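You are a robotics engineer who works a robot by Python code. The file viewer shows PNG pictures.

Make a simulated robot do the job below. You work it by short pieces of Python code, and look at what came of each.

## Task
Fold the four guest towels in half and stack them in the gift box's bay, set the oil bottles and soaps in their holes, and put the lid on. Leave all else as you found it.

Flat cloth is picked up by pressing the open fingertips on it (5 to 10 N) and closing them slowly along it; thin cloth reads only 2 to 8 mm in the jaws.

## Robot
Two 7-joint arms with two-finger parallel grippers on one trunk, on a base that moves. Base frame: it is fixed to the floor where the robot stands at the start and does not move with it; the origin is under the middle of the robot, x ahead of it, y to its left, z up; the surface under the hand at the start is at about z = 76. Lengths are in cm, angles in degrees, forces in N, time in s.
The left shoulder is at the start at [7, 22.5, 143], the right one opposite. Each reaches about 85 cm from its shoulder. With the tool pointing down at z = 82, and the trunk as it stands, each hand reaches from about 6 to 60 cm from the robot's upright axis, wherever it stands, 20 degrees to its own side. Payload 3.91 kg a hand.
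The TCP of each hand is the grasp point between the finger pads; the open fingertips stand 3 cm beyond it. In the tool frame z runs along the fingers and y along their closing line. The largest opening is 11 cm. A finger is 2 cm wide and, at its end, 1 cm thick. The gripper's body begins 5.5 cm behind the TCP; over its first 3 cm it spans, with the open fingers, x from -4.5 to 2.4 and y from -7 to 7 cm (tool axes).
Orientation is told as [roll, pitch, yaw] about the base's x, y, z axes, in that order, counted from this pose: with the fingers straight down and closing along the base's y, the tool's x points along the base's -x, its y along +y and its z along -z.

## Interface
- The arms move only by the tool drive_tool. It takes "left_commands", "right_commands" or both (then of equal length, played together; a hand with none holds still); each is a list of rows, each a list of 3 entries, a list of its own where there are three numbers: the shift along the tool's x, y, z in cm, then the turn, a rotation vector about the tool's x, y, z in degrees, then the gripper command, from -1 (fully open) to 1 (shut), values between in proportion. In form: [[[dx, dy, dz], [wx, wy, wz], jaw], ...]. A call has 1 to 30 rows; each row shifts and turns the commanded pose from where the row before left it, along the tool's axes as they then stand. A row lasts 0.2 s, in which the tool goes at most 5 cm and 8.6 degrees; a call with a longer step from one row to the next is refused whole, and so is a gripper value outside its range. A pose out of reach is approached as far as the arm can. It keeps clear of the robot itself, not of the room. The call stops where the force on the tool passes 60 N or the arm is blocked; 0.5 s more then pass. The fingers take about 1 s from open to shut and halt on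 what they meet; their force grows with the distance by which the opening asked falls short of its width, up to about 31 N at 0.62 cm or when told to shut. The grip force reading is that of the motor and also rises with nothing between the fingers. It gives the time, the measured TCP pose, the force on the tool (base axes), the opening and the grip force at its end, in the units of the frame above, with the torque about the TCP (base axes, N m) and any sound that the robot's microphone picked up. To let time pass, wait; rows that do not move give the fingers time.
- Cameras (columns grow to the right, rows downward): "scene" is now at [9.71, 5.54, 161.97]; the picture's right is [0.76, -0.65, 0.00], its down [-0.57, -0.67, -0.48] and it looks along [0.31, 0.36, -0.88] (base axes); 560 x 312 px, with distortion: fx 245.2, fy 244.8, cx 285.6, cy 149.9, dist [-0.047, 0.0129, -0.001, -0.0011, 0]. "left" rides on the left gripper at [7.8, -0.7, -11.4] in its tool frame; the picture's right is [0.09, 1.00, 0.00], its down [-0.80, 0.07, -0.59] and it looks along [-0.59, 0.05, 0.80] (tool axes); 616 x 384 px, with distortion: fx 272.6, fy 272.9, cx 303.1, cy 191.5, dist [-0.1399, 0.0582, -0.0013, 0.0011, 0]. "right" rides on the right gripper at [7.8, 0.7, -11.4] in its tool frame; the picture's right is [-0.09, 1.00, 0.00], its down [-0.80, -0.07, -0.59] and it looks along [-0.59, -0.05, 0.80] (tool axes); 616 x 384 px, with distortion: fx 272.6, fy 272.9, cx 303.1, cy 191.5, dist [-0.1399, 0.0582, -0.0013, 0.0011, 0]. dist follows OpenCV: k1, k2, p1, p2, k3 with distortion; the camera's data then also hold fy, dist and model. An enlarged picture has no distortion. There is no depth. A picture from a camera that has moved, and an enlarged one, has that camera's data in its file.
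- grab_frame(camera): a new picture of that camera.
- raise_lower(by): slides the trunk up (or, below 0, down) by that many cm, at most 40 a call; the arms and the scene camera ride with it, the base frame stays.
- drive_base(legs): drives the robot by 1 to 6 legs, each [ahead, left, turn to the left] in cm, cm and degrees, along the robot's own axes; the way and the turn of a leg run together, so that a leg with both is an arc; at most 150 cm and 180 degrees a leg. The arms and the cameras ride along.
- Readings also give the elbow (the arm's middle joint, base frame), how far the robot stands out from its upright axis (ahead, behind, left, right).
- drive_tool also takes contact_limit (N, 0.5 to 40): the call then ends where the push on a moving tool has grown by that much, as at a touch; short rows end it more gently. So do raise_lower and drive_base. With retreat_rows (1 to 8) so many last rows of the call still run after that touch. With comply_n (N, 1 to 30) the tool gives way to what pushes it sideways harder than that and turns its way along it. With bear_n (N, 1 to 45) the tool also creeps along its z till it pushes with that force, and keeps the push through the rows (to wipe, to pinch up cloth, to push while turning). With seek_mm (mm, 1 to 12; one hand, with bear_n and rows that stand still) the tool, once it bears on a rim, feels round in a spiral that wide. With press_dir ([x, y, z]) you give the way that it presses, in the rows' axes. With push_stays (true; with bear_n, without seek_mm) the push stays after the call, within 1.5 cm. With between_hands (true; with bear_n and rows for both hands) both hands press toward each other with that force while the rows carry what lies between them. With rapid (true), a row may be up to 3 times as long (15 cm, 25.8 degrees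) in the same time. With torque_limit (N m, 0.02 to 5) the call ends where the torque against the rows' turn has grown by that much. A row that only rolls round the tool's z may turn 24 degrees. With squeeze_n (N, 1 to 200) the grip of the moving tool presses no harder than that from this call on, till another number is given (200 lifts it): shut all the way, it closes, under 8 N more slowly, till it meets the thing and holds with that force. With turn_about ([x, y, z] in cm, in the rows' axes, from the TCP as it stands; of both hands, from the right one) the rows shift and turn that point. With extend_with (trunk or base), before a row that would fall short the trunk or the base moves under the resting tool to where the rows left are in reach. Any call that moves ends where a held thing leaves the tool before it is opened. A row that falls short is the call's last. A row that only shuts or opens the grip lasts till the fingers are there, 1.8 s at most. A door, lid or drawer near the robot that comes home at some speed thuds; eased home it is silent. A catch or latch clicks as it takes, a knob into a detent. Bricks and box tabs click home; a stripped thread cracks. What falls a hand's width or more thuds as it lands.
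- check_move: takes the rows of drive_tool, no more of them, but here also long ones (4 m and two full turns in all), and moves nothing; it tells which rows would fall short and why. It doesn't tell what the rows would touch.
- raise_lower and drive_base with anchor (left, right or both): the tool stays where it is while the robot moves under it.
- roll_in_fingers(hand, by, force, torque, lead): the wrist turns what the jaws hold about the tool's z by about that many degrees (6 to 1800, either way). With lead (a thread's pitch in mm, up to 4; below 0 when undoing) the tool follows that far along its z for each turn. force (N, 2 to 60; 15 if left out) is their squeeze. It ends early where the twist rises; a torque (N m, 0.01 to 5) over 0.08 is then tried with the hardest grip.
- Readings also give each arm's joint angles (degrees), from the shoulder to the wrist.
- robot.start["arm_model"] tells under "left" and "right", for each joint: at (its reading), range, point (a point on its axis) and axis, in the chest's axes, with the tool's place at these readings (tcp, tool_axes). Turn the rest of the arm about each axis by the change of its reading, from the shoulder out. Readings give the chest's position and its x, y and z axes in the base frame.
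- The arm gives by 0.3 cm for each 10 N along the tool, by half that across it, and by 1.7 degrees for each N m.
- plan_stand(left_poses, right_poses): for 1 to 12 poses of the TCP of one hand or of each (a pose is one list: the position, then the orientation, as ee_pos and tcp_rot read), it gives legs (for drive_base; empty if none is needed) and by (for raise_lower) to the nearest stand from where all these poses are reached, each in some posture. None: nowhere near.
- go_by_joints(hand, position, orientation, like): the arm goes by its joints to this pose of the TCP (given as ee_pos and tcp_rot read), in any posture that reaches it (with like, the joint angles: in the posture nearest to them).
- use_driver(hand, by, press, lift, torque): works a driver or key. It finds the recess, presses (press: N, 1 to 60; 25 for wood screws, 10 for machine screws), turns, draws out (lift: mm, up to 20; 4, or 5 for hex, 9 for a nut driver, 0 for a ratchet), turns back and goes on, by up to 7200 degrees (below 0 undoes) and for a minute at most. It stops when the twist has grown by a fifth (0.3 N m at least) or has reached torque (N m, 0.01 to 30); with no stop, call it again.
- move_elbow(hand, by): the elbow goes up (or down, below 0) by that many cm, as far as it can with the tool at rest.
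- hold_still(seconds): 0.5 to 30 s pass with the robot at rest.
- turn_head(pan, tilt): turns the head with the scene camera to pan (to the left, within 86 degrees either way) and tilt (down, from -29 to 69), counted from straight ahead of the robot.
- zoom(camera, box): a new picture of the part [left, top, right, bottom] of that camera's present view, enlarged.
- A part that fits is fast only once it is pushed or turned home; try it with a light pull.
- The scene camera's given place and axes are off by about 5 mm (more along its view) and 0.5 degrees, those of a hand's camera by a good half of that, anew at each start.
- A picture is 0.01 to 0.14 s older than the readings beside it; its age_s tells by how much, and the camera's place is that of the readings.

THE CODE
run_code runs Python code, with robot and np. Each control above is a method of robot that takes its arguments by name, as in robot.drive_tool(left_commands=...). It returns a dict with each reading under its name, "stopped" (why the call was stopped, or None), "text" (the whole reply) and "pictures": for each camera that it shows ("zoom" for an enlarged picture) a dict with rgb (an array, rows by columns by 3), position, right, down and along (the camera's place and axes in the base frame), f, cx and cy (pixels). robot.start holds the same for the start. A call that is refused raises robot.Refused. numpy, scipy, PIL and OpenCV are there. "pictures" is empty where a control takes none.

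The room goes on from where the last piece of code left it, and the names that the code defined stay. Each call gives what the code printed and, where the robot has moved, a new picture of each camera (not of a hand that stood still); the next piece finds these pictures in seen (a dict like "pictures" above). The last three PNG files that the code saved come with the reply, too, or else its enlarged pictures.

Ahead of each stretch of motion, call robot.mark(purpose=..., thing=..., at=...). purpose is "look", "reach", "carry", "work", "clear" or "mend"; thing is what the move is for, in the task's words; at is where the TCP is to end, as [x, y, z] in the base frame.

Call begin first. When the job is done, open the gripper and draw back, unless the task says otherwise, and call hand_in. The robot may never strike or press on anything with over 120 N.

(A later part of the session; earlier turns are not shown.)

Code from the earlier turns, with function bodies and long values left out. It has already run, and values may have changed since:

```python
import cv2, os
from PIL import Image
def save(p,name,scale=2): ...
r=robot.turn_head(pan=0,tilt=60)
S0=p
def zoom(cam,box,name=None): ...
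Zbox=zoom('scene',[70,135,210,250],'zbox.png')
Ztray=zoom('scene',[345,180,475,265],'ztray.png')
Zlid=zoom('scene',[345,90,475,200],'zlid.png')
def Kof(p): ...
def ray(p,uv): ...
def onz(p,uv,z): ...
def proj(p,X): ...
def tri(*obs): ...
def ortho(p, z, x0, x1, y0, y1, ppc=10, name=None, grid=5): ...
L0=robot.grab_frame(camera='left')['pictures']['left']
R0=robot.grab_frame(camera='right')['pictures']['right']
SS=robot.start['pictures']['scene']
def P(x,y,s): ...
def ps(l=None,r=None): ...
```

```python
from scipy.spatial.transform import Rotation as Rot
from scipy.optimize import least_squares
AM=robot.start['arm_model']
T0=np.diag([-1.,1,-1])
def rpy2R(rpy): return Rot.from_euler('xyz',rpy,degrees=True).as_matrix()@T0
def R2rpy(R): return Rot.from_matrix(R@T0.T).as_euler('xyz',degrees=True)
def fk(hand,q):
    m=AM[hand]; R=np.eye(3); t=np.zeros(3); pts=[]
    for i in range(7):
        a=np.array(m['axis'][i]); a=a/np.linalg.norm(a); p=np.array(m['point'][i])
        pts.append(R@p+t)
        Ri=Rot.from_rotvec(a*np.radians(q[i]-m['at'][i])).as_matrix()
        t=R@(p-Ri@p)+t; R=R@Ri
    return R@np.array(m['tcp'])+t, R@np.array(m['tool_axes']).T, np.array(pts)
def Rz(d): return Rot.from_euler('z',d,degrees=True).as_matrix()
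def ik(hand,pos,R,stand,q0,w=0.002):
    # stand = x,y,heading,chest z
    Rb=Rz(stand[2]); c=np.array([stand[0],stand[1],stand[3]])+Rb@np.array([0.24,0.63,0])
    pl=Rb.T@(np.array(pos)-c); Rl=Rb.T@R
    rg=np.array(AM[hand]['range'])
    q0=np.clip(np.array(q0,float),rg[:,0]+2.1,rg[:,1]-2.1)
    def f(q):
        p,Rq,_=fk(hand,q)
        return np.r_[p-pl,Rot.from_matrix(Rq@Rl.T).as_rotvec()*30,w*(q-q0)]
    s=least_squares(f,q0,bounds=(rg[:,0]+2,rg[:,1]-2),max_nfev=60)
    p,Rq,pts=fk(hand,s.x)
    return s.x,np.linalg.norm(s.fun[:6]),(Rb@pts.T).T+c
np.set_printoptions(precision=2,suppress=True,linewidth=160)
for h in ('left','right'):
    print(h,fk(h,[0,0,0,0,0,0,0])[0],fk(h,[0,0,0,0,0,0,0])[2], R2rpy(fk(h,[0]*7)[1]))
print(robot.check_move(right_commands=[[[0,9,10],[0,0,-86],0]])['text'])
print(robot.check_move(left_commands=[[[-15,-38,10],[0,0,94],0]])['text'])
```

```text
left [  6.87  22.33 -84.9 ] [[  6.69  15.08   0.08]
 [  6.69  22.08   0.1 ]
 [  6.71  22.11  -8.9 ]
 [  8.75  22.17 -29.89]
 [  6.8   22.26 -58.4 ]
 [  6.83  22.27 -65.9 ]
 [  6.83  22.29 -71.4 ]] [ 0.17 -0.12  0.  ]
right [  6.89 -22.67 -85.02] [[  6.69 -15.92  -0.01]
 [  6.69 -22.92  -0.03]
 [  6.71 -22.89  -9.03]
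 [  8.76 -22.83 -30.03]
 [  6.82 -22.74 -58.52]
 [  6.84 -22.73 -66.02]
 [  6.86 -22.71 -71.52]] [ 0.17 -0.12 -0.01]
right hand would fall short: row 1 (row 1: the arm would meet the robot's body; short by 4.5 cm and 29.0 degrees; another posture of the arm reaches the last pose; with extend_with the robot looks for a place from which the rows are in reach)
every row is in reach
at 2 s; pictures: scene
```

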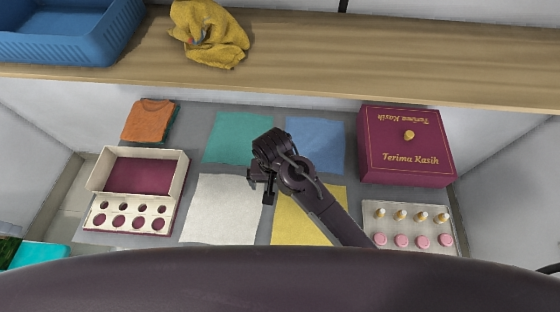

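```python
ST={}
def upd(r):
    for k,v in r.items():
        if k not in ('text','pictures','arm_model'): ST[k]=v
    return r
upd(r)
def pose(h): return np.array(ST[h+'_ee_pos'],float), rpy2R(ST[h+'_tcp_rot'])
def stand(): return list(ST['robot x, y, heading'])+[ST['chest position'][2]]
def rel_rows(p,R,wps):
    rows=[]
    for (p1,R1,j) in wps:
        p1=np.array(p1,float)
        rows.append([list(map(float,R.T@(p1-p))),list(map(float,Rot.from_matrix(R.T@R1).as_rotvec(degrees=True))),float(j)])
        p,R=p1,R1
    return rows
def Y(yaw,pitch=0,roll=0): return rpy2R([roll,pitch,yaw])
def virt(p,R,S):
    # map a pose, seen from stand S, to the same pose relative to the present stand
    C=stand(); d=Rz(C[2]-S[2])
    return d@(np.array(p,float)-[S[0],S[1],S[3]])+[C[0],C[1],C[3]], d@R
def vcheck(seq):
    # seq: list of (stand, left pose or None, right pose or None)
    kw={}
    for i,h in ((1,'left'),(2,'right')):
        if seq[0][i] is None: continue
        w=[virt(s[i][0],s[i][1],s[0])+(0,) for s in seq]
        kw[h+'_commands']=rel_rows(*pose(h),w)
    return robot.check_move(**kw)['text']
def two(c,z,yaw,half=9.5):
    u=Rz(yaw)@np.array([0,1.,0]); c=np.array([c[0],c[1],z])
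    return (c+u*half,Y(yaw-90)),(c-u*half,Y(yaw+90))
for cz in (130,123,117):
  for A,B in [([0,21,-4,cz],[0,21,30,cz]),([0,21,10,cz],[0,21,35,cz]),([2,21,20,cz],[2,21,20,cz]),([2,21,28,cz],[2,21,28,cz])]:
    seq=[(A,)+two((37,21.5),95,-4.5),(A,)+two((37,21.5),79,-4.5),(A,)+two((37,21.5),92,-4.5),(B,)+two((34,53),95,-2.5),(B,)+two((46,53),91,-2.5),(B,)+two((53,53),80.5,-2.5)]
    print(cz,A,B,vcheck(seq))
```

```text
130 [0, 21, -4, 130] [0, 21, 30, 130] left hand would fall short: row 6 (row 6: joint 3 at its end (1 is at the shoulder); short by 6.2 cm and 0.0 degrees; the last pose is in reach with the trunk moved by -10.0 cm; with extend_with the robot looks for a place from which the rows are in reach)
right hand would fall short: row 1, 2, 3, 4, 5, 6 (row 1: the arm would meet the robot's body; short by 10.0 cm and 67.0 degrees; another posture of the arm reaches the last pose; with extend_with the robot looks for a place from which the rows are in reach)
130 [0, 21, 10, 130] [0, 21, 35, 130] left hand would fall short: row 1, 6 (row 1: the arm would meet the other arm; short by 4.1 cm and 6.0 degrees; the last pose is in reach with the trunk moved by -15.0 cm; with extend_with the robot looks for a place from which the rows are in reach)
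right hand would fall short: row 1, 3, 4, 5 (row 1: the arm would meet the robot's body; short by 15.6 cm and 57.0 degrees; another posture of the arm reaches the last pose; with extend_with the robot looks for a place from which the rows are in reach)
130 [2, 21, 20, 130] [2, 21, 20, 130] left hand would fall short: row 1 (row 1: the arm would meet the other arm; short by 8.9 cm and 14.0 degrees; another posture of the arm reaches the last pose; with extend_with the robot looks for a place from which the rows are in reach)
right hand would fall short: row 1, 4, 5, 6 (row 1: the arm would meet the robot's body; short by 19.4 cm and 48.0 degrees; another posture of the arm reaches the last pose; with extend_with the robot looks for a place from which the rows are in reach)
130 [2, 21, 28, 130] [2, 21, 28, 130] left hand would fall short: row 1, 6 (row 1: the arm would meet the other arm; short by 12.6 cm and 19.0 degrees; another posture of the arm reaches the last pose; with extend_with the robot looks for a place from which the rows are in reach)
right hand would fall short: row 1, 4, 5, 6 (row 1: the arm would meet the robot's body; short by 22.2 cm and 42.0 degrees; another posture of the arm reaches the last pose; with extend_with the robot looks for a place from which the rows are in reach)
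123 [0, 21, -4, 123] [0, 21, 30, 123] left hand would fall short: row 6 (row 6: joint 3 at its end (1 is at the shoulder); short by 3.3 cm and 0.0 degrees; another posture of the arm reaches the last pose; with extend_with the robot looks for a place from which the rows are in reach)
right hand would fall short: row 1, 2, 3, 4, 5, 6 (row 1: the arm would meet the robot's body; short by 15.7 cm and 74.0 degrees; another posture of the arm reaches the last pose; with extend_with the robot looks for a place from which the rows are in reach)
123 [0, 21, 10, 123] [0, 21, 35, 123] left hand would fall short: row 1, 6 (row 1: the arm would meet the other arm; short by 4.8 cm and 7.0 degrees; the last pose is in reach with the trunk moved by -5.0 cm; with extend_with the robot looks for a place from which the rows are in reach)
right hand would fall short: row 1, 2, 3, 4, 5, 6 (row 1: the arm would meet the robot's body; short by 19.4 cm and 59.0 degrees; another posture of the arm reaches the last pose; with extend_with the robot looks for a place from which the rows are in reach)
123 [2, 21, 20, 123] [2, 21, 20, 123] left hand would fall short: row 1 (row 1: the arm would meet the other arm; short by 9.8 cm and 15.0 degrees; another posture of the arm reaches the last pose; with extend_with the robot looks for a place from which the rows are in reach)
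right hand would fall short: row 1, 2, 3, 4, 5, 6 (row 1: the arm would meet the robot's body; short by 22.7 cm and 50.0 degrees; another posture of the arm reaches the last pose; with extend_with the robot looks for a place from which the rows are in reach)
123 [2, 21, 28, 123] [2, 21, 28, 123] left hand would fall short: row 1 (row 1: the arm would meet the other arm; short by 13.6 cm and 21.0 degrees; another posture of the arm reaches the last pose; with extend_with the robot looks for a place from which the rows are in reach)
right hand would fall short: row 1, 2, 3, 4, 5, 6 (row 1: the arm would meet the robot's body; short by 25.2 cm and 44.0 degrees; another posture of the arm reaches the last pose; with extend_with the robot looks for a place from which the rows are in reach)
117 [0, 21, -4, 117] [0, 21, 30, 117] left hand would fall short: row 2, 3, 5, 6 (row 2: joint 1, 2 at its end (1 is at the shoulder); short by 8.1 cm and 0.0 degrees; another posture of the arm reaches the last pose; with extend_with the robot looks for a place from which the rows are in reach)
right hand would fall short: row 1, 2, 3, 4, 5, 6 (row 1: the arm would meet the robot's body; short by 20.5 cm and 76.0 degrees; another posture of the arm reaches the last pose; with extend_with the robot looks for a place from which the rows are in reach)
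117 [0, 21, 10, 117] [0, 21, 35, 117] left hand would fall short: row 1, 2, 3, 4, 5, 6 (row 1: joint 1, 2 at its end (1 is at the shoulder); short by 7.6 cm and 11.0 degrees; another posture of the arm reaches the last pose; with extend_with the robot looks for a place from which the rows are in reach)
right hand would fall short: row 1, 2, 3, 4, 5, 6 (row 1: the arm would meet the robot's body; short by 23.2 cm and 60.0 degrees; another posture of the arm reaches the last pose; with extend_with the robot looks for a place from which the rows are in reach)
117 [2, 21, 20, 117] [2, 21, 20, 117] left hand would fall short: row 1, 2, 3, 4, 5, 6 (row 1: joint 1, 2 at its end (1 is at the shoulder); short by 13.8 cm and 20.0 degrees; another posture of the arm reaches the last pose; with extend_with the robot looks for a place from which the rows are in reach)
right hand would fall short: row 1, 2, 3, 4, 5, 6 (row 1: the arm would meet the robot's body; short by 26.0 cm and 51.0 degrees; another posture of the arm reaches the last pose; with extend_with the robot looks for a place from which the rows are in reach)
117 [2, 21, 28, 117] [2, 21, 28, 117] left hand would fall short: row 1, 2 (row 1: the arm would meet the other arm; short by 15.1 cm and 23.0 degrees; another posture of the arm reaches the last pose; with extend_with the robot looks for a place from which the rows are in reach)
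right hand would fall short: row 1, 2, 3, 4, 5, 6 (row 1: the arm would meet the robot's body; short by 30.4 cm and 47.0 degrees; another posture of the arm reaches the last pose; with extend_with the robot looks for a place from which the rows are in reach)
at 2 s; pictures: scene
```

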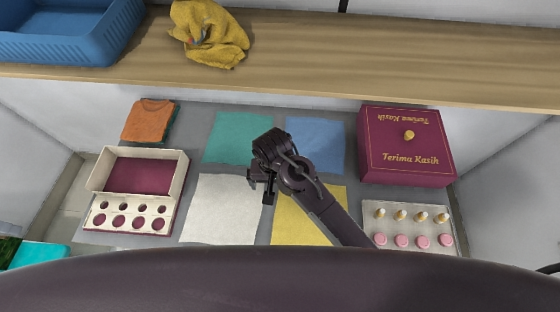

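```python
def chk(h,wps):
    return robot.check_move(**{h+'_commands':rel_rows(*pose(h),[(p,R,0) for p,R in wps])})['text']
for yaw in (20,40,60,86,-45,-94):
    print(yaw,chk('right',[([37.4,3,98.9],Y(yaw))]))
for p in ([37,-10,99],[37,-10,110],[37,-20,99],[37,-10,90],[45,-10,99],[30,-10,99]):
    print(p,chk('right',[(p,Y(0)),(p,Y(86))]))
q=ST['right_joint angles']
for p in ([37.4,3,98.9],[37,-10,99],[37,-10,110]):
  for yaw in (0,86):
    print(p,yaw,ik('right',p,Y(yaw),stand(),q)[0])
```

```text
20 every row is in reach
40 right hand would fall short: row 1 (row 1: the arm would meet the robot's body; short by 0.0 cm and 8.0 degrees; another posture of the arm reaches the last pose; with extend_with the robot looks for a place from which the rows are in reach)
60 right hand would fall short: row 1 (row 1: the arm would meet the robot's body; short by 0.0 cm and 28.0 degrees; another posture of the arm reaches the last pose; with extend_with the robot looks for a place from which the rows are in reach)
86 right hand would fall short: row 1 (row 1: the arm would meet the robot's body; short by 0.0 cm and 55.0 degrees; another posture of the arm reaches the last pose; with extend_with the robot looks for a place from which the rows are in reach)
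-45 every row is in reach
-94 every row is in reach
[37, -10, 99] right hand would fall short: row 2 (row 2: the arm would meet the robot's body; short by 0.0 cm and 75.0 degrees; another posture of the arm reaches the last pose; with extend_with the robot looks for a place from which the rows are in reach)
[37, -10, 110] right hand would fall short: row 1, 2 (row 1: the arm would meet the robot's body; short by 5.4 cm and 0.0 degrees; another posture of the arm reaches the last pose; with extend_with the robot looks for a place from which the rows are in reach)
[37, -20, 99] right hand would fall short: row 1, 2 (row 1: the arm would meet the robot's body; short by 3.4 cm and 0.0 degrees; another posture of the arm reaches the last pose; with extend_with the robot looks for a place from which the rows are in reach)
[37, -10, 90] every row is in reach
[45, -10, 99] right hand would fall short: row 2 (row 2: the arm would meet the robot's body; short by 0.0 cm and 74.0 degrees; another posture of the arm reaches the last pose; with extend_with the robot looks for a place from which the rows are in reach)
[30, -10, 99] right hand would fall short: row 2 (row 2: the arm would meet the robot's body; short by 0.0 cm and 66.0 degrees; another posture of the arm reaches the last pose; with extend_with the robot looks for a place from which the rows are in reach)
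[37.4, 3, 98.9] 0 [   2.85   -2.06  -40.34   97.      1.25 -100.7    39.16]
[37.4, 3, 98.9] 86 [   0.76   -8.17  -28.93   94.99  -35.22 -101.96  -22.09]
[37, -10, 99] 0 [  -9.51    3.54  -21.65  110.96   -1.87 -101.01   23.77]
[37, -10, 99] 86 [ -10.34   -5.73   -9.87  109.34  -36.51 -102.63  -41.38]
[37, -10, 110] 0 [  -6.97    3.01  -22.44  124.02   -0.01 -113.     22.64]
[37, -10, 110] 86 [  -6.99    2.99  -22.41  124.03   -0.06 -113.    -63.34]
at 2 s; pictures: scene
```

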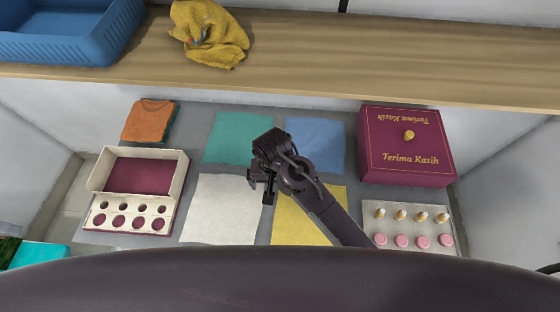

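```python
o=robot.check_move(right_commands=[[[0,0,1],[0,0,0],0]]); print({k:v for k,v in o.items() if k!='pictures'})
C=stand()
def short(t):
    import re
    return re.sub(r'; with extend_with[^)]*','',t).replace('\n',' || ')
pre=[(C,([37,15,92],Y(-60)),([37,-10,89],Y(20))),(C,([37,12,90],Y(-90)),([37,-10,88],Y(86)))]
print(vcheck(pre))
for cz in (130,125,120):
  for A,B in [([0,21,-4,cz],[0,21,20,cz]),([0,21,-4,cz],[0,21,27,cz]),([2,20,10,cz],[2,20,22,cz]),([2,20,20,cz],[2,20,20,cz])]:
    seq=pre+[(A,)+two((37,21.5),79,-4.5),(A,)+two((37,21.5),92,-4.5),(B,)+two((34,53),95,-2.5),(B,)+two((46,53),91,-2.5),(B,)+two((53,53),80.5,-2.5)]
    print(cz,A,B,short(vcheck(seq)))
```

```text
{'stopped': None, 'text': 'every row is in reach', 'every row is in reach': ''}
every row is in reach
130 [0, 21, -4, 130] [0, 21, 20, 130] left hand would fall short: row 7 (row 7: joint 3 at its end (1 is at the shoulder); short by 1.1 cm and 0.0 degrees; another posture of the arm reaches the last pose) || right hand would fall short: row 5, 6, 7 (row 5: the arm would meet the robot's body; short by 9.2 cm and 12.0 degrees; another posture of the arm reaches the last pose)
130 [0, 21, -4, 130] [0, 21, 27, 130] left hand would fall short: row 7 (row 7: joint 3 at its end (1 is at the shoulder); short by 4.6 cm and 0.0 degrees; the last pose is in reach with the trunk moved by -5.0 cm) || right hand would fall short: row 5, 6, 7 (row 5: the arm would meet the robot's body; short by 7.1 cm and 16.0 degrees; another posture of the arm reaches the last pose)
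130 [2, 20, 10, 130] [2, 20, 22, 130] right hand would fall short: row 5, 6, 7 (row 5: the arm would meet the robot's body; short by 16.9 cm and 7.0 degrees; another posture of the arm reaches the last pose)
130 [2, 20, 20, 130] [2, 20, 20, 130] right hand would fall short: row 5, 6, 7 (row 5: the arm would meet the robot's body; short by 22.7 cm and 1.0 degrees; another posture of the arm reaches the last pose)
125 [0, 21, -4, 125] [0, 21, 20, 125] right hand would fall short: row 4, 5, 6, 7 (row 4: joint 6 at its end (1 is at the shoulder); short by 2.5 cm and 0.0 degrees; another posture of the arm reaches the last pose)
125 [0, 21, -4, 125] [0, 21, 27, 125] left hand would fall short: row 7 (row 7: joint 3 at its end (1 is at the shoulder); short by 2.6 cm and 0.0 degrees; another posture of the arm reaches the last pose) || right hand would fall short: row 4, 5, 6, 7 (row 4: joint 6 at its end (1 is at the shoulder); short by 2.5 cm and 0.0 degrees; another posture of the arm reaches the last pose)
125 [2, 20, 10, 125] [2, 20, 22, 125] right hand would fall short: row 4, 5, 6, 7 (row 4: joint 6 at its end (1 is at the shoulder); short by 1.8 cm and 0.0 degrees; another posture of the arm reaches the last pose)
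125 [2, 20, 20, 125] [2, 20, 20, 125] right hand would fall short: row 4, 5, 6, 7 (row 4: joint 6 at its end (1 is at the shoulder); short by 0.5 cm and 0.0 degrees; another posture of the arm reaches the last pose)
120 [0, 21, -4, 120] [0, 21, 20, 120] right hand would fall short: row 4, 5, 6, 7 (row 4: joint 6 at its end (1 is at the shoulder); short by 7.5 cm and 0.0 degrees; another posture of the arm reaches the last pose)
120 [0, 21, -4, 120] [0, 21, 27, 120] left hand would fall short: row 7 (row 7: joint 3 at its end (1 is at the shoulder); short by 0.8 cm and 0.0 degrees; another posture of the arm reaches the last pose) || right hand would fall short: row 4, 5, 6, 7 (row 4: joint 6 at its end (1 is at the shoulder); short by 7.5 cm and 0.0 degrees; another posture of the arm reaches the last pose)
120 [2, 20, 10, 120] [2, 20, 22, 120] right hand would fall short: row 4, 5, 6, 7 (row 4: joint 6 at its end (1 is at the shoulder); short by 6.8 cm and 0.0 degrees; another posture of the arm reaches the last pose)
120 [2, 20, 20, 120] [2, 20, 20, 120] right hand would fall short: row 4, 5, 6, 7 (row 4: joint 6 at its end (1 is at the shoulder); short by 5.4 cm and 0.0 degrees; another posture of the arm reaches the last pose)
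at 2 s; pictures: scene
```

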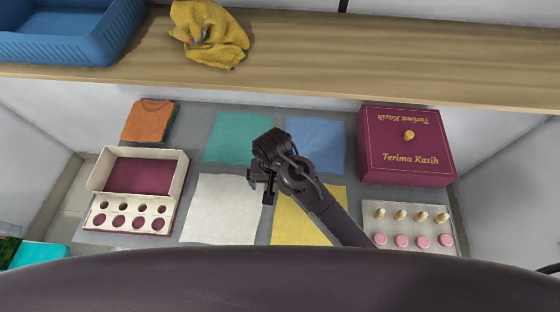

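```python
def ik_el(hand,pos,R,S,ez,q0=None):
    Rb=Rz(S[2]); c=np.array([S[0],S[1],S[3]])+Rb@np.array([0.24,0.63,0])
    pl=Rb.T@(np.array(pos)-c); Rl=Rb.T@R
    rg=np.array(AM[hand]['range'])
    if q0 is None: q0=[25,50,-50,95,-35,-55,0]
    def f(q):
        p,Rq,pts=fk(hand,q)
        return np.r_[p-pl,Rot.from_matrix(Rq@Rl.T).as_rotvec()*30,0.1*(pts[3][2]+c[2]-ez),0.001*(q-q0)]
    s=least_squares(f,q0,bounds=(rg[:,0]+1,rg[:,1]-1),max_nfev=100)
    p,Rq,pts=fk(hand,s.x)
    return s.x,np.linalg.norm(s.fun[:6]),(Rb@pts.T).T+c
def sim(hand,q,seq,verbose=True):
    # follow poses (stand,pos,R) in small steps with least joint change
    out=[]
    for S,p1,R1 in seq:
        Rb=Rz(S[2]); c=np.array([S[0],S[1],S[3]])+Rb@np.array([0.24,0.63,0])
        p0,R0_,_=fk(hand,q); p0=Rb@p0+c; R0_=Rb@R0_
        w=Rot.from_matrix(R0_.T@R1).as_rotvec(); n=int(max(np.linalg.norm(p1-p0)/4,np.degrees(np.linalg.norm(w))/10))+1
        for k in range(1,n+1):
            q,e,pts=ik(hand,p0+(np.array(p1)-p0)*k/n,R0_@Rot.from_rotvec(w*k/n).as_matrix(),S,q)
        if verbose: print('  ',hand[0],np.array(p1),q.round(0),round(e,2),'elbow',pts[3].round(0))
    return q
cz=123
A=[0,0,0,cz];B=[2,20,22,cz]
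for ez in (105,112):
  for i,h in ((0,'left'),(1,'right')):
    p,R=two((34.3,-8.5),88,-4.5,8.5)[i]
    q,e,pts=ik_el(h,p,R,A,ez); print(ez,h,q.round(0),e,pts[3])
    seq=[(A,)+two((34.3,-8.5),79,-4.5,8.5)[i],(A,)+two((34.3,-8.5),93,-4.5,8.5)[i],(B,)+two((34,53),95,-2.5,8.5)[i],(B,)+two((46,53),91,-2.5,8.5)[i],(B,)+two((53,53),80.5,-2.5,8.5)[i],(B,)+two((46,53),91,-2.5,8.5)[i],(B,)+two((37,21.5),91,-4.5,8.5)[i],(B,)+two((37,21.5),79,-4.5,8.5)[i],([2,20,-2,cz],)+two((67,20),79,-4.5,8.5)[i]]
    sim(h,q,seq)
```

```text
105 left [ 80.  15. -97. 106. -83. -12.  87.] 0.17976629469278133 [ 35.99  28.38 117.9 ]
   l [34.97 -0.03 79.  ] [  73.   13. -105.   97.  -73.  -19.   79.] 0.0 elbow [ 35.  27. 114.]
   l [34.97 -0.03 93.  ] [ 91.  14. -98. 111. -82.  -2.  92.] 0.0 elbow [ 36.  28. 124.]
   l [34.37 61.49 95.  ] [  99.   55. -105.  106.  -81.    3.   26.] 0.0 elbow [  8.  72. 126.]
   l [46.37 61.49 91.  ] [  94.   32. -108.   73.  -76.    8.   17.] 0.0 elbow [ 19.  67. 124.]
   l [53.37 61.49 80.5 ] [  80.    6. -120.   29.  -65.   22.    6.] 0.0 elbow [ 27.  56. 117.]
   l [46.37 61.49 91.  ] [  96.   32. -111.   74.  -73.   10.   18.] 0.0 elbow [ 19.  67. 125.]
   l [37.67 29.97 91.  ] [  91.    6. -101.  100.  -79.   -1.   67.] 0.0 elbow [ 27.  56. 123.]
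   l [37.67 29.97 79.  ] [  79.    2. -112.   88.  -67.  -10.   60.] 0.0 elbow [ 27.  54. 117.]
   l [67.67 28.47 79.  ] [  76.  -10. -145.   16.  -52.   42.   46.] 1.18 elbow [ 38.  35. 115.]
105 right [ 76.  51. -94. 126. -83. -16.  78.] 0.18308001727618634 [ 26.54 -44.5  117.85]
   r [ 33.63 -16.97  79.  ] [  67.   49. -100.  115.  -71.  -25.   68.] 0.0 elbow [ 26. -43. 114.]
   r [ 33.63 -16.97  93.  ] [  93.   51. -102.  131.  -82.   -5.   84.] 0.0 elbow [ 27. -44. 124.]
   r [33.63 44.51 95.  ] [ 95.  -6. -98.  87. -82.   5. 117.] 0.0 elbow [ 42.  18. 125.]
   r [45.63 44.51 91.  ] [  93.   -4. -106.   67.  -76.    9.   96.] 0.0 elbow [ 43.  17. 124.]
   r [52.63 44.51 80.5 ] [  81.  -14. -121.   35.  -65.   17.   80.] 0.0 elbow [ 39.  21. 117.]
   r [45.63 44.51 91.  ] [  94.   -4. -108.   67.  -75.   10.   96.] 0.0 elbow [ 43.  17. 124.]
   r [36.33 13.03 91.  ] [  97.   58. -113.  139.  -76.  -10.  106.] 0.0 elbow [ 42. -14. 124.]
   r [36.33 13.03 79.  ] [  81.   52. -122.  124.  -59.  -25.   93.] 0.0 elbow [ 43. -12. 119.]
   r [66.33 11.53 79.  ] [  76.  -14. -145.   16.  -53.   41.   54.] 1.41 elbow [ 36.   5. 115.]
112 left [ 80.  14. -97. 106. -83. -11.  87.] 0.08417724618666346 [ 36.03  28.31 118.04]
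   l [34.97 -0.03 79.  ] [  73.   13. -106.   97.  -72.  -19.   79.] 0.0 elbow [ 35.  27. 114.]
   l [34.97 -0.03 93.  ] [ 91.  14. -98. 111. -82.  -2.  92.] 0.0 elbow [ 36.  28. 124.]
   l [34.37 61.49 95.  ] [  99.   55. -105.  106.  -81.    3.   26.] 0.0 elbow [  8.  72. 126.]
   l [46.37 61.49 91.  ] [  94.   32. -108.   73.  -76.    8.   17.] 0.0 elbow [ 19.  67. 124.]
   l [53.37 61.49 80.5 ] [  80.    6. -120.   29.  -65.   22.    6.] 0.0 elbow [ 27.  56. 117.]
   l [46.37 61.49 91.  ] [  96.   32. -111.   74.  -73.   10.   18.] 0.0 elbow [ 19.  67. 125.]
   l [37.67 29.97 91.  ] [  91.    6. -101.  100.  -79.   -1.   67.] 0.0 elbow [ 27.  56. 123.]
   l [37.67 29.97 79.  ] [  79.    2. -112.   88.  -67.  -10.   60.] 0.0 elbow [ 27.  54. 117.]
   l [67.67 28.47 79.  ] [  76.  -10. -145.   16.  -52.   42.   46.] 1.18 elbow [ 38.  35. 115.]
112 right [ 76.  51. -94. 126. -83. -15.  78.] 0.08550661430839225 [ 26.63 -44.46 117.99]
   r [ 33.63 -16.97  79.  ] [  67.   48. -101.  115.  -70.  -25.   68.] 0.0 elbow [ 27. -43. 114.]
   r [ 33.63 -16.97  93.  ] [  93.   51. -102.  131.  -82.   -5.   84.] 0.0 elbow [ 27. -44. 124.]
   r [33.63 44.51 95.  ] [ 95.  -6. -98.  87. -82.   5. 117.] 0.0 elbow [ 42.  18. 125.]
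   r [45.63 44.51 91.  ] [  93.   -4. -106.   67.  -76.    9.   96.] 0.0 elbow [ 43.  17. 124.]
   r [52.63 44.51 80.5 ] [  81.  -14. -121.   35.  -65.   17.   80.] 0.0 elbow [ 39.  21. 117.]
   r [45.63 44.51 91.  ] [  94.   -4. -108.   67.  -75.   10.   96.] 0.0 elbow [ 43.  17. 124.]
   r [36.33 13.03 91.  ] [  97.   58. -113.  139.  -76.  -10.  106.] 0.0 elbow [ 42. -14. 124.]
   r [36.33 13.03 79.  ] [  81.   52. -122.  124.  -59.  -25.   93.] 0.0 elbow [ 43. -12. 119.]
   r [66.33 11.53 79.  ] [  76.  -14. -145.   16.  -53.   41.   54.] 1.41 elbow [ 36.   5. 115.]
at 2 s; pictures: none, as the robot has not moved
```

```python
def psx(c,z,yaw,half=8.5):
    (a,Ra),(b,Rb)=two(c,z,yaw,half)
    return ps([list(a)+[0,0,yaw-90]],[list(b)+[0,0,yaw+90]]).replace('\n',' ')
for c in [(53,53),(46,53),(60,53),(68,53),(75,53),(90,53),(110,53),(67,20),(75,20),(85,20),(100,0),(64,-10),(75,-10),(60,-45),(70,-45),(53,80),(70,80),(53,110),(53,140)]:
    print(c,psx(c,80.5,-2.5))
```

```text
(53, 53) legs: [[0.0, 52.5, 0.0]] by: -30.0
(46, 53) legs: [[7.5, 15.0, 0.0], [0.0, 0.0, 30.0]] by: -40.0
(60, 53) legs: [[15.0, 67.5, 0.0]] by: -20.0
(68, 53) legs: [[22.5, 67.5, 0.0]] by: -30.0
(75, 53) legs: [[22.5, 67.5, 0.0], [0.0, 0.0, -15.0]] by: -30.0
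(90, 53) legs: [[52.5, 90.0, 0.0], [0.0, 0.0, -30.0]] by: -40.0
(110, 53) legs: [[60.0, 90.0, 0.0], [0.0, 0.0, -30.0]] by: -40.0
(67, 20) legs: [[7.5, 15.0, 0.0]] by: -40.0
(75, 20) legs: None by: None
(85, 20) legs: None by: None
(100, 0) legs: None by: None
(64, -10) legs: [[7.5, -7.5, 0.0]] by: -40.0
(75, -10) legs: None by: None
(60, -45) legs: [[0.0, -30.0, 0.0], [0.0, 0.0, -15.0]] by: -40.0
(70, -45) legs: None by: None
(53, 80) legs: [[15.0, 67.5, 0.0]] by: -10.0
(70, 80) legs: [[22.5, 67.5, 0.0]] by: -30.0
(53, 110) legs: [[22.5, 82.5, 0.0], [0.0, 0.0, 15.0]] by: -20.0
(53, 140) legs: [[52.5, 105.0, 0.0], [0.0, 0.0, 60.0]] by: -10.0
at 2 s; pictures: scene
```

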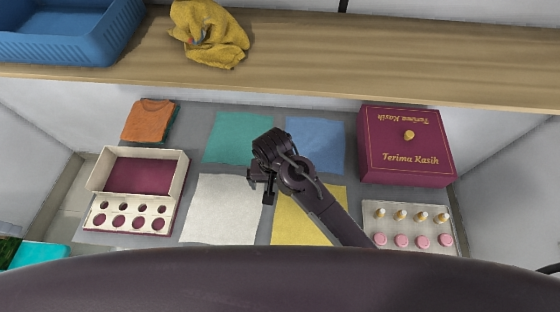

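```python
JAW={'left':-1.0,'right':-1.0}
def jaw(cm): return float(np.clip(1-cm/5.5,-1,1))
def plan(W,v=4.0,w=7.0,sm=1.5,start=None):
    # W: {hand:[(pos,R,jaw or None[,speed]),...]} -> {hand:[(pos,R,jaw)] one per row}
    hs=list(W); n=len(W[hs[0]]); K={}; Rs={}
    for h in hs:
        p,R=pose(h) if start is None else start[h]; Rs[h]=R; j=JAW[h]; k=[np.r_[p,0,0,0,j]]
        for wp in W[h]:
            j=j if wp[2] is None else wp[2]
            k.append(np.r_[wp[0],Rot.from_matrix(R.T@wp[1]).as_rotvec(degrees=True),j])
        K[h]=np.array(k)
    D=[]
    for i in range(n):
        d=0.05
        for h in hs:
            vv=W[h][i][3] if len(W[h][i])>3 else v
            dk=K[h][i+1]-K[h][i]
            d=max(d,np.linalg.norm(dk[:3])/vv,np.linalg.norm(dk[3:6])/w,abs(dk[6])/0.4)
        D.append(d)
    T=np.r_[0,np.cumsum(D)]; N=int(np.ceil(T[-1]+sm-1e-6)); T=T*(N-sm)/T[-1]
    out={}
    for h in hs:
        L=[]
        for t in range(1,N+1):
            ts=np.linspace(t-sm,t,21)
            k=np.array([np.interp(ts,T,K[h][:,c]).mean() for c in range(7)])
            L.append((k[:3],Rs[h]@Rot.from_rotvec(k[3:6],degrees=True).as_matrix(),float(np.clip(k[6],-1,1))))
        out[h]=L
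    return out
def brief(r,hs=('left','right')):
    s='t=%.1f stopped=%s base=%s chest=%.1f'%(r['clock'],r['stopped'],r.get('robot x, y, heading'),r['chest position'][2])
    for h in hs:
        s+='\n %s p=%s r=%s F=%s gap=%.2f gf=%.1f q=%s el=%s'%(h[0],r[h+'_ee_pos'],r[h+'_tcp_rot'],r[h+'_ft_force'],r[h+'_finger_gap'],r[h+'_finger_force'],[round(a) for a in r[h+'_joint angles']],r[h+'_elbow'])
    known=('clock','left_','right_','trunk travel','robot x','stands out','chest ','head pan','at ')
    for ln in r['text'].split('\n'):
        if not ln.startswith(known): s+='\n >> '+ln
    print(s)
def checkp(Pn):
    hs=list(Pn); n=len(Pn[hs[0]]); idx=list(range(n)) if n<=30 else sorted(set(np.linspace(0,n-1,30).round().astype(int)))
    return robot.check_move(**{h+'_commands':rel_rows(*pose(h),[Pn[h][i] for i in idx]) for h in hs})['text']
def runp(Pn,check=True,quiet=False,**kw):
    hs=list(Pn)
    if check:
        t=checkp(Pn)
        if 'short' in t: raise Exception(t)
    rows={h:rel_rows(*pose(h),Pn[h]) for h in hs}; n=len(Pn[hs[0]])
    for a in range(0,n,30):
        r=upd(robot.drive_tool(**{h+'_commands':rows[h][a:a+30] for h in hs},**kw))
        if r['stopped']: break
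    for h in hs: JAW[h]=Pn[h][-1][2]
    if not quiet or r['stopped']: brief(r,hs)
    return r
def move(W,v=4.0,w=7.0,sm=1.5,check=True,quiet=False,**kw):
    return runp(plan(W,v,w,sm),check,quiet,**kw)
def grab(c): return robot.grab_frame(camera=c)['pictures'][c]
# first approach
W={'right':[([35.5,-8,89.5],Y(10),jaw(8)),([33.0,-17.3,89],Y(85.5),jaw(5))]}
Pn=plan(W); print(len(Pn['right']),checkp(Pn))
qL,e,pts=ik('left',[34.4,0.3,90],Y(-94.5),stand(),[0,0,-35,85,0,-85,-50]); print(qL,e,pts[3])
q0=np.array(ST['left_joint angles'])
for t in np.linspace(0,1,11):
    p,R,pts=fk('left',q0+(qL-q0)*t); c=np.array(ST['chest position'])
    print(round(t,1),p+c,R[:,2],'wrist',pts[5]+c,'elbow',pts[3]+c,(q0+(qL-q0)*t)[5:])
```

```text
16 every row is in reach
[ -3.82   3.   -38.41  91.57  -3.11 -86.71 -52.89] 0.00011526703849963252 [  6.63  22.92 113.06]
0.0 [ 22.43  69.27 105.84] [-0.  0. -1.] wrist [ 22.43  69.19 124.84] elbow [  7.51  51.54 150.89] [26.6 82. ]
0.1 [25.34 64.29 97.86] [ 0.05  0.01 -1.  ] wrist [ 24.34  64.18 116.84] elbow [  7.96  52.45 145.51] [15.27 68.51]
0.2 [28.21 57.98 91.21] [ 0.12  0.01 -0.99] wrist [ 25.97  57.86 110.08] elbow [  8.27  52.38 140.05] [ 3.94 55.02]
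0.3 [30.86 50.72 86.09] [ 0.18  0.01 -0.98] wrist [ 27.36  50.56 104.76] elbow [  8.44  51.32 134.68] [-7.39 41.53]
0.4 [33.16 42.92 82.6 ] [ 0.24  0.01 -0.97] wrist [ 28.55  42.64 101.03] elbow [  8.45  49.31 129.6 ] [-18.72  28.04]
0.5 [34.96 34.97 80.69] [ 0.28  0.03 -0.96] wrist [29.6  34.45 98.91] elbow [  8.34  46.42 124.96] [-30.05  14.56]
0.6 [36.17 27.18 80.24] [ 0.3   0.04 -0.95] wrist [30.56 26.34 98.37] elbow [  8.1   42.75 120.92] [-41.39   1.07]
0.7 [36.71 19.74 81.07] [ 0.28  0.06 -0.96] wrist [31.48 18.62 99.31] elbow [  7.78  38.41 117.62] [-52.72 -12.42]
0.8 [36.57 12.76 83.04] [ 0.22  0.06 -0.97] wrist [ 32.41  11.58 101.54] elbow [  7.4   33.55 115.16] [-64.05 -25.91]
0.9 [35.76  6.27 86.02] [ 0.13  0.05 -0.99] wrist [ 33.38   5.42 104.86] elbow [  7.01  28.33 113.63] [-75.38 -39.4 ]
1.0 [34.4  0.3 90. ] [-0.  0. -1.] wrist [ 34.41   0.3  109.  ] elbow [  6.63  22.92 113.06] [-86.71 -52.89]
at 2 s; pictures: scene
```

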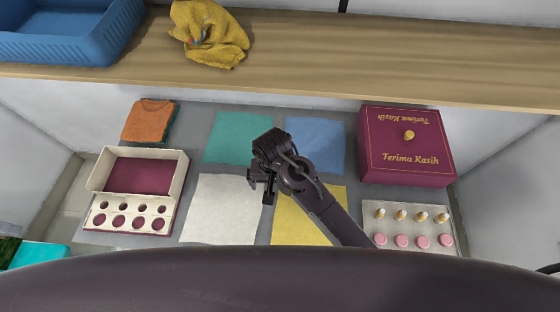

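```python
robot.mark(purpose="reach", thing="yellow guest towel", at=[33.0,-17.3,89])
r=runp(Pn)
qL,e,pts=ik('left',[34.4,0.3,96],Y(-94.5),stand(),qL); print(qL)
robot.mark(purpose="reach", thing="yellow guest towel", at=[34.4,0.3,96])
r=upd(robot.go_by_joints(hand='left',position=[34.4,0.3,96],orientation=[0,0,-94.5],like=[float(a) for a in qL])); brief(r)
L1=grab('left');R1=grab('right');S1=grab('scene')
ortho(L1,76.3,10,70,-30,20,14,'o1.png');ortho(R1,76.3,10,70,-30,20,14,'o2.png');
```

```text
t=5.6 stopped=None base=[0.07, -0.21, 0.0] chest=143.0
 r p=[32.95, -17.41, 89.03] r=[0.1, 0.1, 85.4] F=[2.4, -1.0, 1.1] gap=5.11 gf=0.1 q=[-16, 8, -5, 101, -50, -81, -29] el=[0.7, -26.7, 113.9]
 >> right joints allow a turn about the tool's z of: [240.0, -210.0]
[ -4.44   2.76 -37.95 101.46  -3.22 -96.26 -53.27]
t=11.1 stopped=None base=[0.07, -0.21, 0.0] chest=143.1
 l p=[34.42, 0.29, 96.01] r=[0.0, -0.1, -94.4] F=[0.2, -1.1, 0.2] gap=10.99 gf=0.0 q=[-5, 3, -37, 102, -7, -96, -50] el=[6.0, 22.8, 113.0]
 r p=[32.96, -17.55, 89.0] r=[0.1, 0.0, 85.4] F=[1.3, -1.6, 1.4] gap=5.11 gf=0.1 q=[-16, 8, -5, 101, -50, -81, -28] el=[0.7, -26.8, 114.0]
at 11 s; pictures: scene, right, left, o1.png, o2.png
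```

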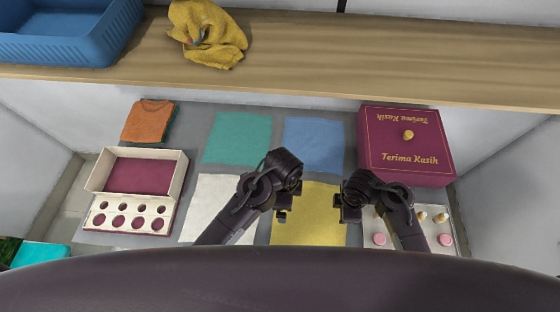

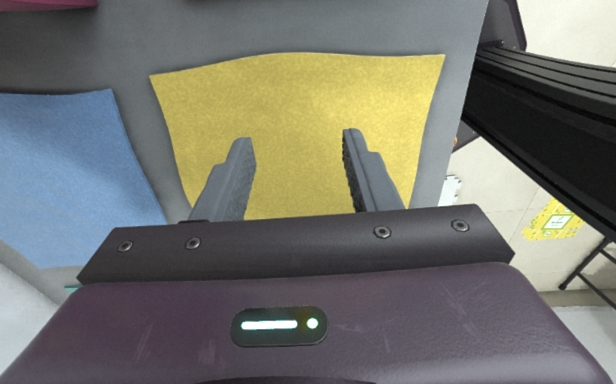

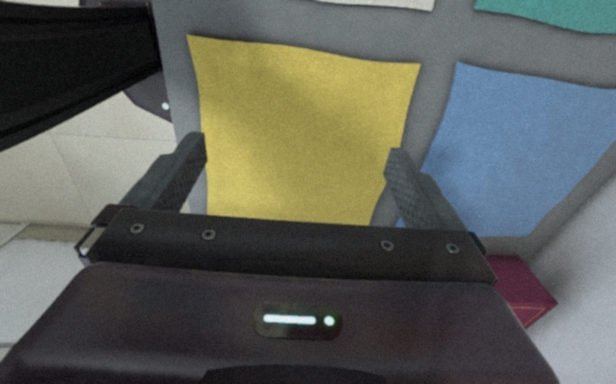

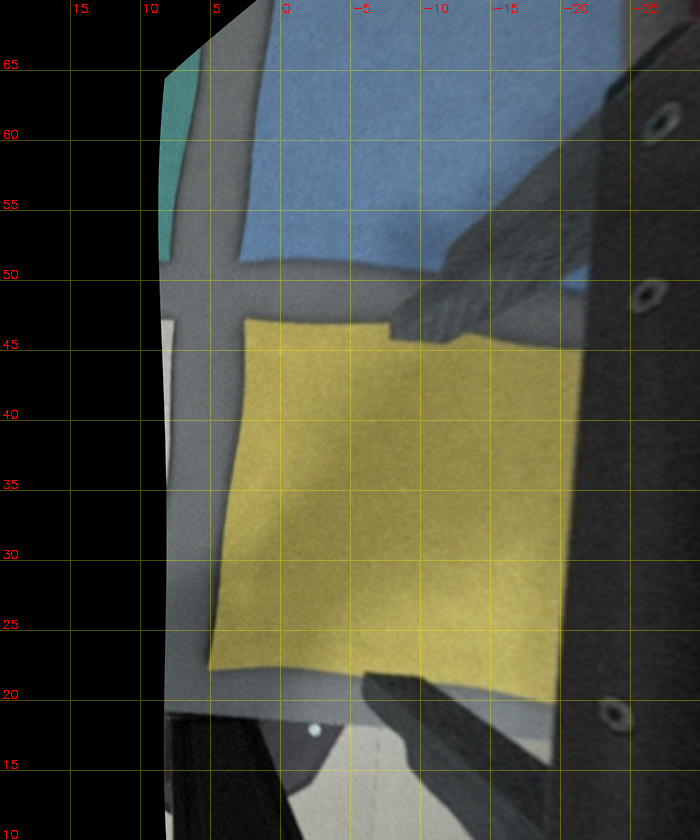

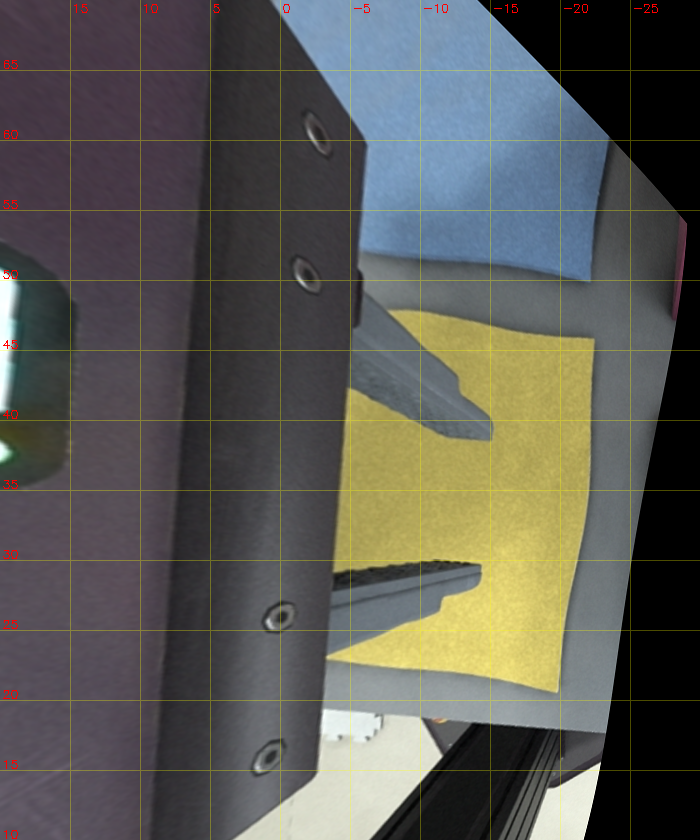

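```python
def tag(p,cam):
    p=dict(p); p['cam']=cam
    if cam!='scene': p['tp'],p['tR']=pose(cam); p['gap']=ST[cam+'_finger_gap']
    return p
def zoom(cam,box,name=None,scale=1):
    p=tag(robot.zoom(camera=cam,box=[int(b) for b in box])['pictures']['zoom'],cam)
    if name: save(p,name,scale)
    return p
def grab(c): return tag(robot.grab_frame(camera=c)['pictures'][c],c)
L1=grab('left');R1=grab('right')
ZR=zoom('right',[200,110,410,240]); ZL=zoom('left',[160,110,440,270])
def draw_fingers(p,name,scale=2):
    im=cv2.resize(p['rgb'],None,fx=scale,fy=scale,interpolation=cv2.INTER_CUBIC)
    for s in (-1,1):
        for x,z in ((1,3),(-1,3),(1,0),(-1,0)):
            uv=proj(p,p['tp']+p['tR']@np.array([x,s*p['gap']/2,z]))[0]
            cv2.drawMarker(im,(int((uv[0]+.5)*scale),int((uv[1]+.5)*scale)),(255,0,0),cv2.MARKER_CROSS,8,1)
    Image.fromarray(im).save(name)
draw_fingers(ZR,'z1.png');draw_fingers(ZL,'z2.png')
for p in (L1,R1): print(p['tR'].T@(p['position']-p['tp']),p['tR'].T@p['right'],p['tR'].T@p['along'])
```

```text
[  7.76  -0.72 -11.43] [ 0.09  1.   -0.  ] [-0.59  0.05  0.8 ]
[  7.75   0.69 -11.32] [-0.09  1.    0.  ] [-0.59 -0.05  0.8 ]
at 11 s; pictures: z1.png, z2.png
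```

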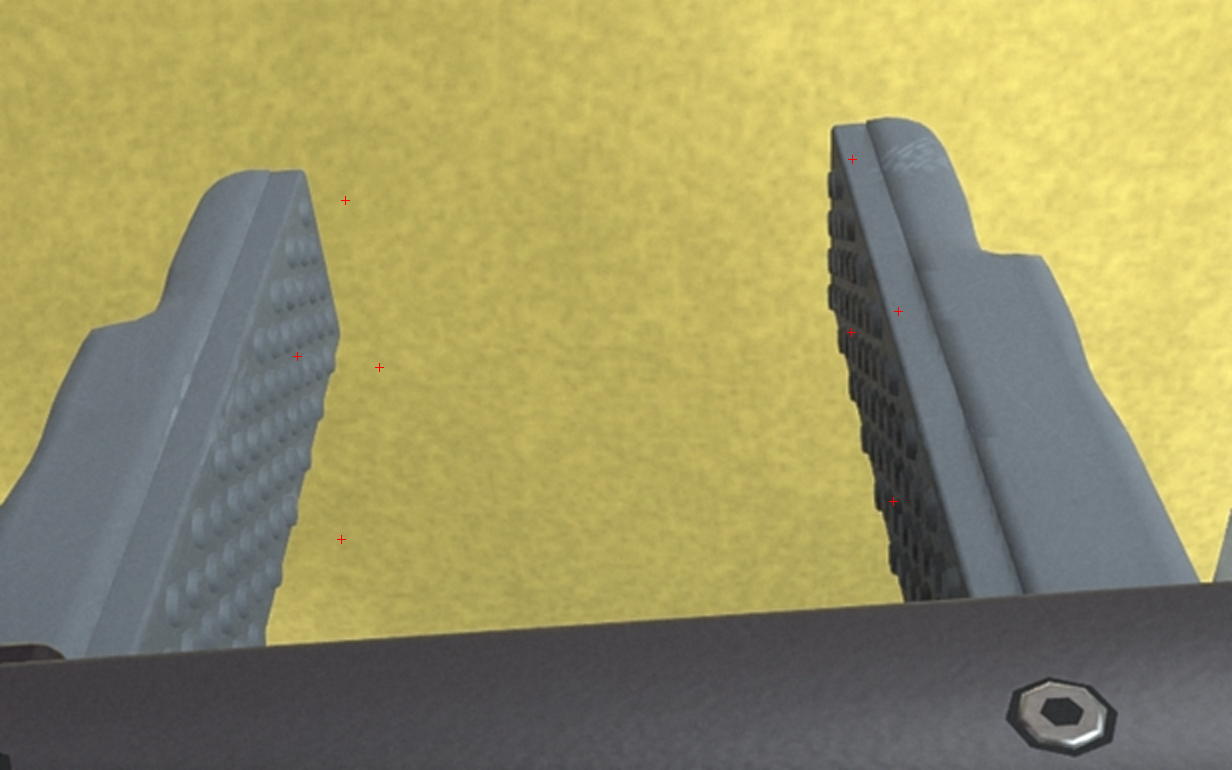

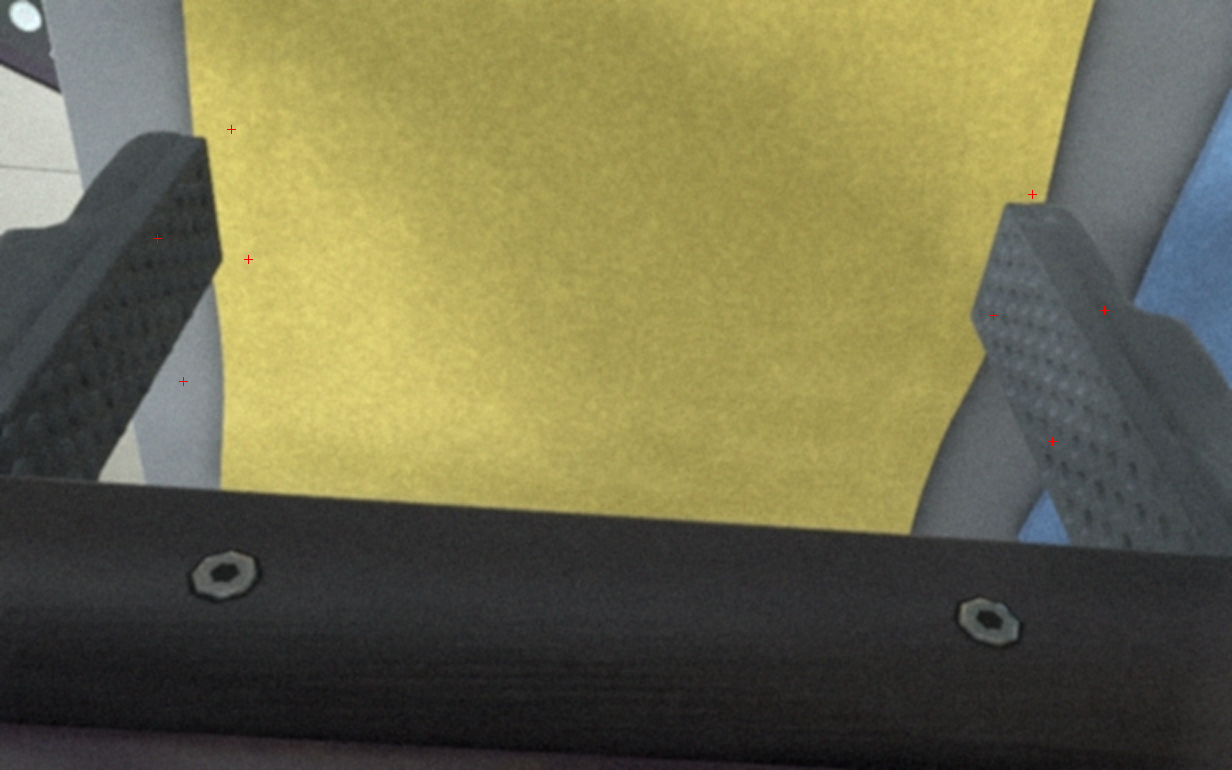

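```python
def crops(items,name,cell=300,cols=4):
    # items: (picture, uv, half width in px, label)
    rows=(len(items)+cols-1)//cols; out=np.zeros((rows*cell,cols*cell,3),np.uint8)
    for i,(p,uv,hw,lab) in enumerate(items):
        s=cell/(2*hw); M=np.array([[s,0,cell/2-s*uv[0]],[0,s,cell/2-s*uv[1]]])
        im=cv2.warpAffine(p['rgb'],M,(cell,cell),flags=cv2.INTER_CUBIC)
        c=cell//2
        for a,b in ((-14,-5),(5,14)):
            cv2.line(im,(c+a,c),(c+b,c),(255,0,0),1); cv2.line(im,(c,c+a),(c,c+b),(255,0,0),1)
        cv2.putText(im,'%s x%.1f'%(lab,s),(3,14),0,0.45,(0,255,255),1)
        out[(i//cols)*cell:(i//cols+1)*cell,(i%cols)*cell:(i%cols+1)*cell]=im
    Image.fromarray(out).save(name)
def zat(cam,uv,half=52):
    W_,H_=(560,312) if cam=='scene' else (616,384); hh=half*H_/W_
    x=np.clip(uv[0],half,W_-half); y=np.clip(uv[1],hh+1,H_-hh-1)
    return zoom(cam,[x-half,y-hh,x+half,y+hh])
def via(p,uv,z):
    o,v=ray(p,uv); return proj(z,o+50*v)[0]
SC={}
it=[]
for h,p,uvs in (('left',L1,[(136,228.5),(208,234.5),(386,245),(452,248)]),('right',R1,[(125,246),(193,243),(382,231.5),(460,225)])):
    for k,uv in enumerate(uvs):
        z=zat(h,uv); u=via(p,uv,z)
        g=cv2.GaussianBlur(z['rgb'].astype(np.float32).mean(2),(0,0),2)
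        for _ in range(4):
            yy,xx=np.mgrid[:g.shape[0],:g.shape[1]]; m=((xx-u[0])/48)**2+((yy-u[1])/40)**2<1
            th=(np.percentile(g[m],10)+np.percentile(g[m],92))/2
            pts=np.stack([xx[m&(g>th)],yy[m&(g>th)]],1).astype(np.float32)
            mm=cv2.moments(cv2.convexHull(pts)); u=np.array([mm['m10']/mm['m00'],mm['m01']/mm['m00']])
        SC[h,k]=(z,u); it.append((z,u,75,h[0]+str(k)))
crops(it,'z1.png')
for h in ('left','right'):
    p=robot.start['pictures'][h]; R=rpy2R(robot.start[h+'_tcp_rot']); print(R.T@(p['position']-robot.start[h+'_ee_pos']),(R.T@np.stack([p['right'],p['down'],p['along']],1)*100))
```

```text
[  7.84  -0.74 -11.43] [[  8.89 -80.1  -59.22]
 [ 99.6    7.27   5.13]
 [  0.19 -59.43  80.42]]
[  7.83   0.76 -11.32] [[ -8.66 -80.09 -59.26]
 [ 99.62  -6.91  -5.22]
 [  0.08 -59.5   80.38]]
at 11 s; pictures: z1.png
```

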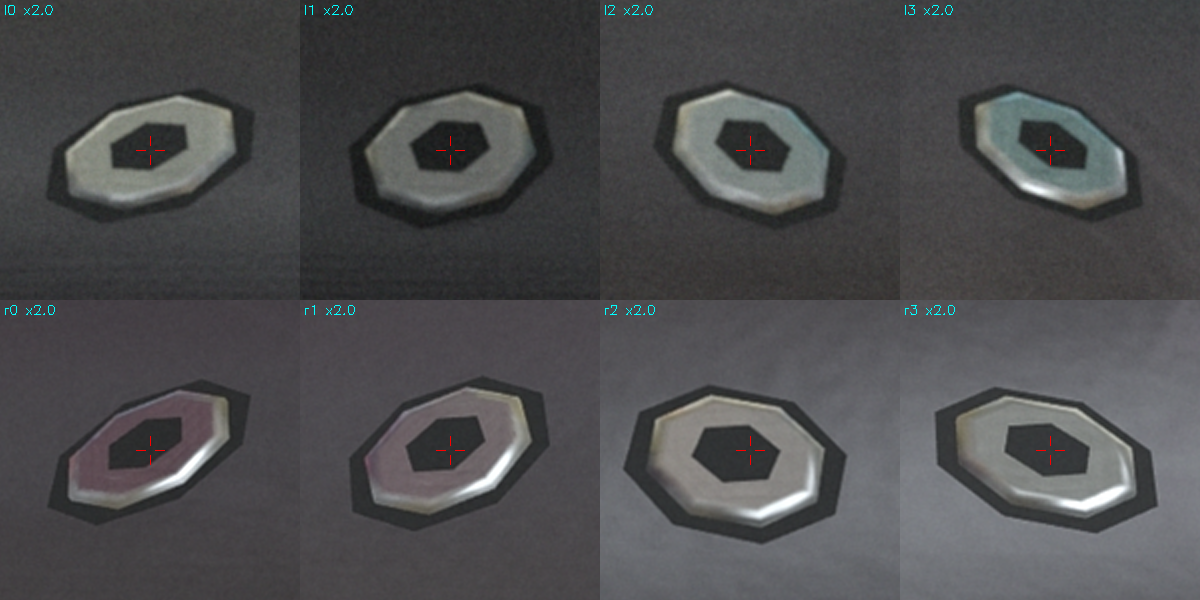

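```python
for k,d in {('left',0):(-.5,-2),('left',1):(-.5,-2),('left',2):(1.5,-2),('left',3):(1.5,-3),('right',0):(-2.5,-3.5),('right',1):(-2,-3),('right',2):(-7,2),('right',3):(-1.5,-.5)}.items():
    SC[k]=(SC[k][0],SC[k][1]+np.array(d))
for p,c in ((L0,'left'),(R0,'right'),(S0,'scene'),(SS,'scene'),(S1,'scene'),(Zbox,'scene'),(Ztray,'scene'),(Zlid,'scene')): p['cam']=c
def sub(p,uv,w=4):
    im=p['rgb'].astype(np.float32); best=None
    x,y=int(round(uv[0])),int(round(uv[1])); pa=im[max(y-6,0):y+7,max(x-6,0):x+7].reshape(-1,3)
    u,s,vt=np.linalg.svd(pa-pa.mean(0),full_matrices=False); g=(im@vt[0]).astype(np.float32)
    c=cv2.cornerSubPix(g,np.array([[uv]],np.float32),(w,w),(-1,-1),(3,40,0.01))[0,0]
    return c
OB=[('yFL',R0,(305,149)),('yFL',L1,(420,64)),('yFR',R0,(135,150)),('yFR',R1,(149,75)),('yNL',L1,(187,35)),('yNR',R1,(445,55)),
('bNL',R0,(310.5,174)),('bNL',L1,(457,62)),('bNR',R0,(149,174)),('bNR',R1,(111,89)),('wFR',R0,(343,146)),('wFR',L1,(433,10)),('tNR',R0,(345,172)),('tNR',L1,(475,9)),
('wFL',R0,(510.5,148.5)),('tNL',R0,(501,173)),('wNL',L0,(71,68)),
('wFL',S1,(199,173)),('tNL',S1,(201,162)),('wNL',S1,(178.5,241)),('bNR',S1,(343.5,175)),('yFR',S0,(345.5,185.5)),('bFL',S1,(285.5,116)),('bFR',S1,(343.5,120.5)),('tFL',S1,(217,111)),('tFR',S1,(273,116.5))]
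OB=[(n,p,sub(p,uv)) for n,p,uv in OB]
crops([(p,uv,10,n+p['cam'][0]) for n,p,uv in OB],'z1.png',cell=200,cols=7)
```

```text
at 11 s; pictures: z1.png
```

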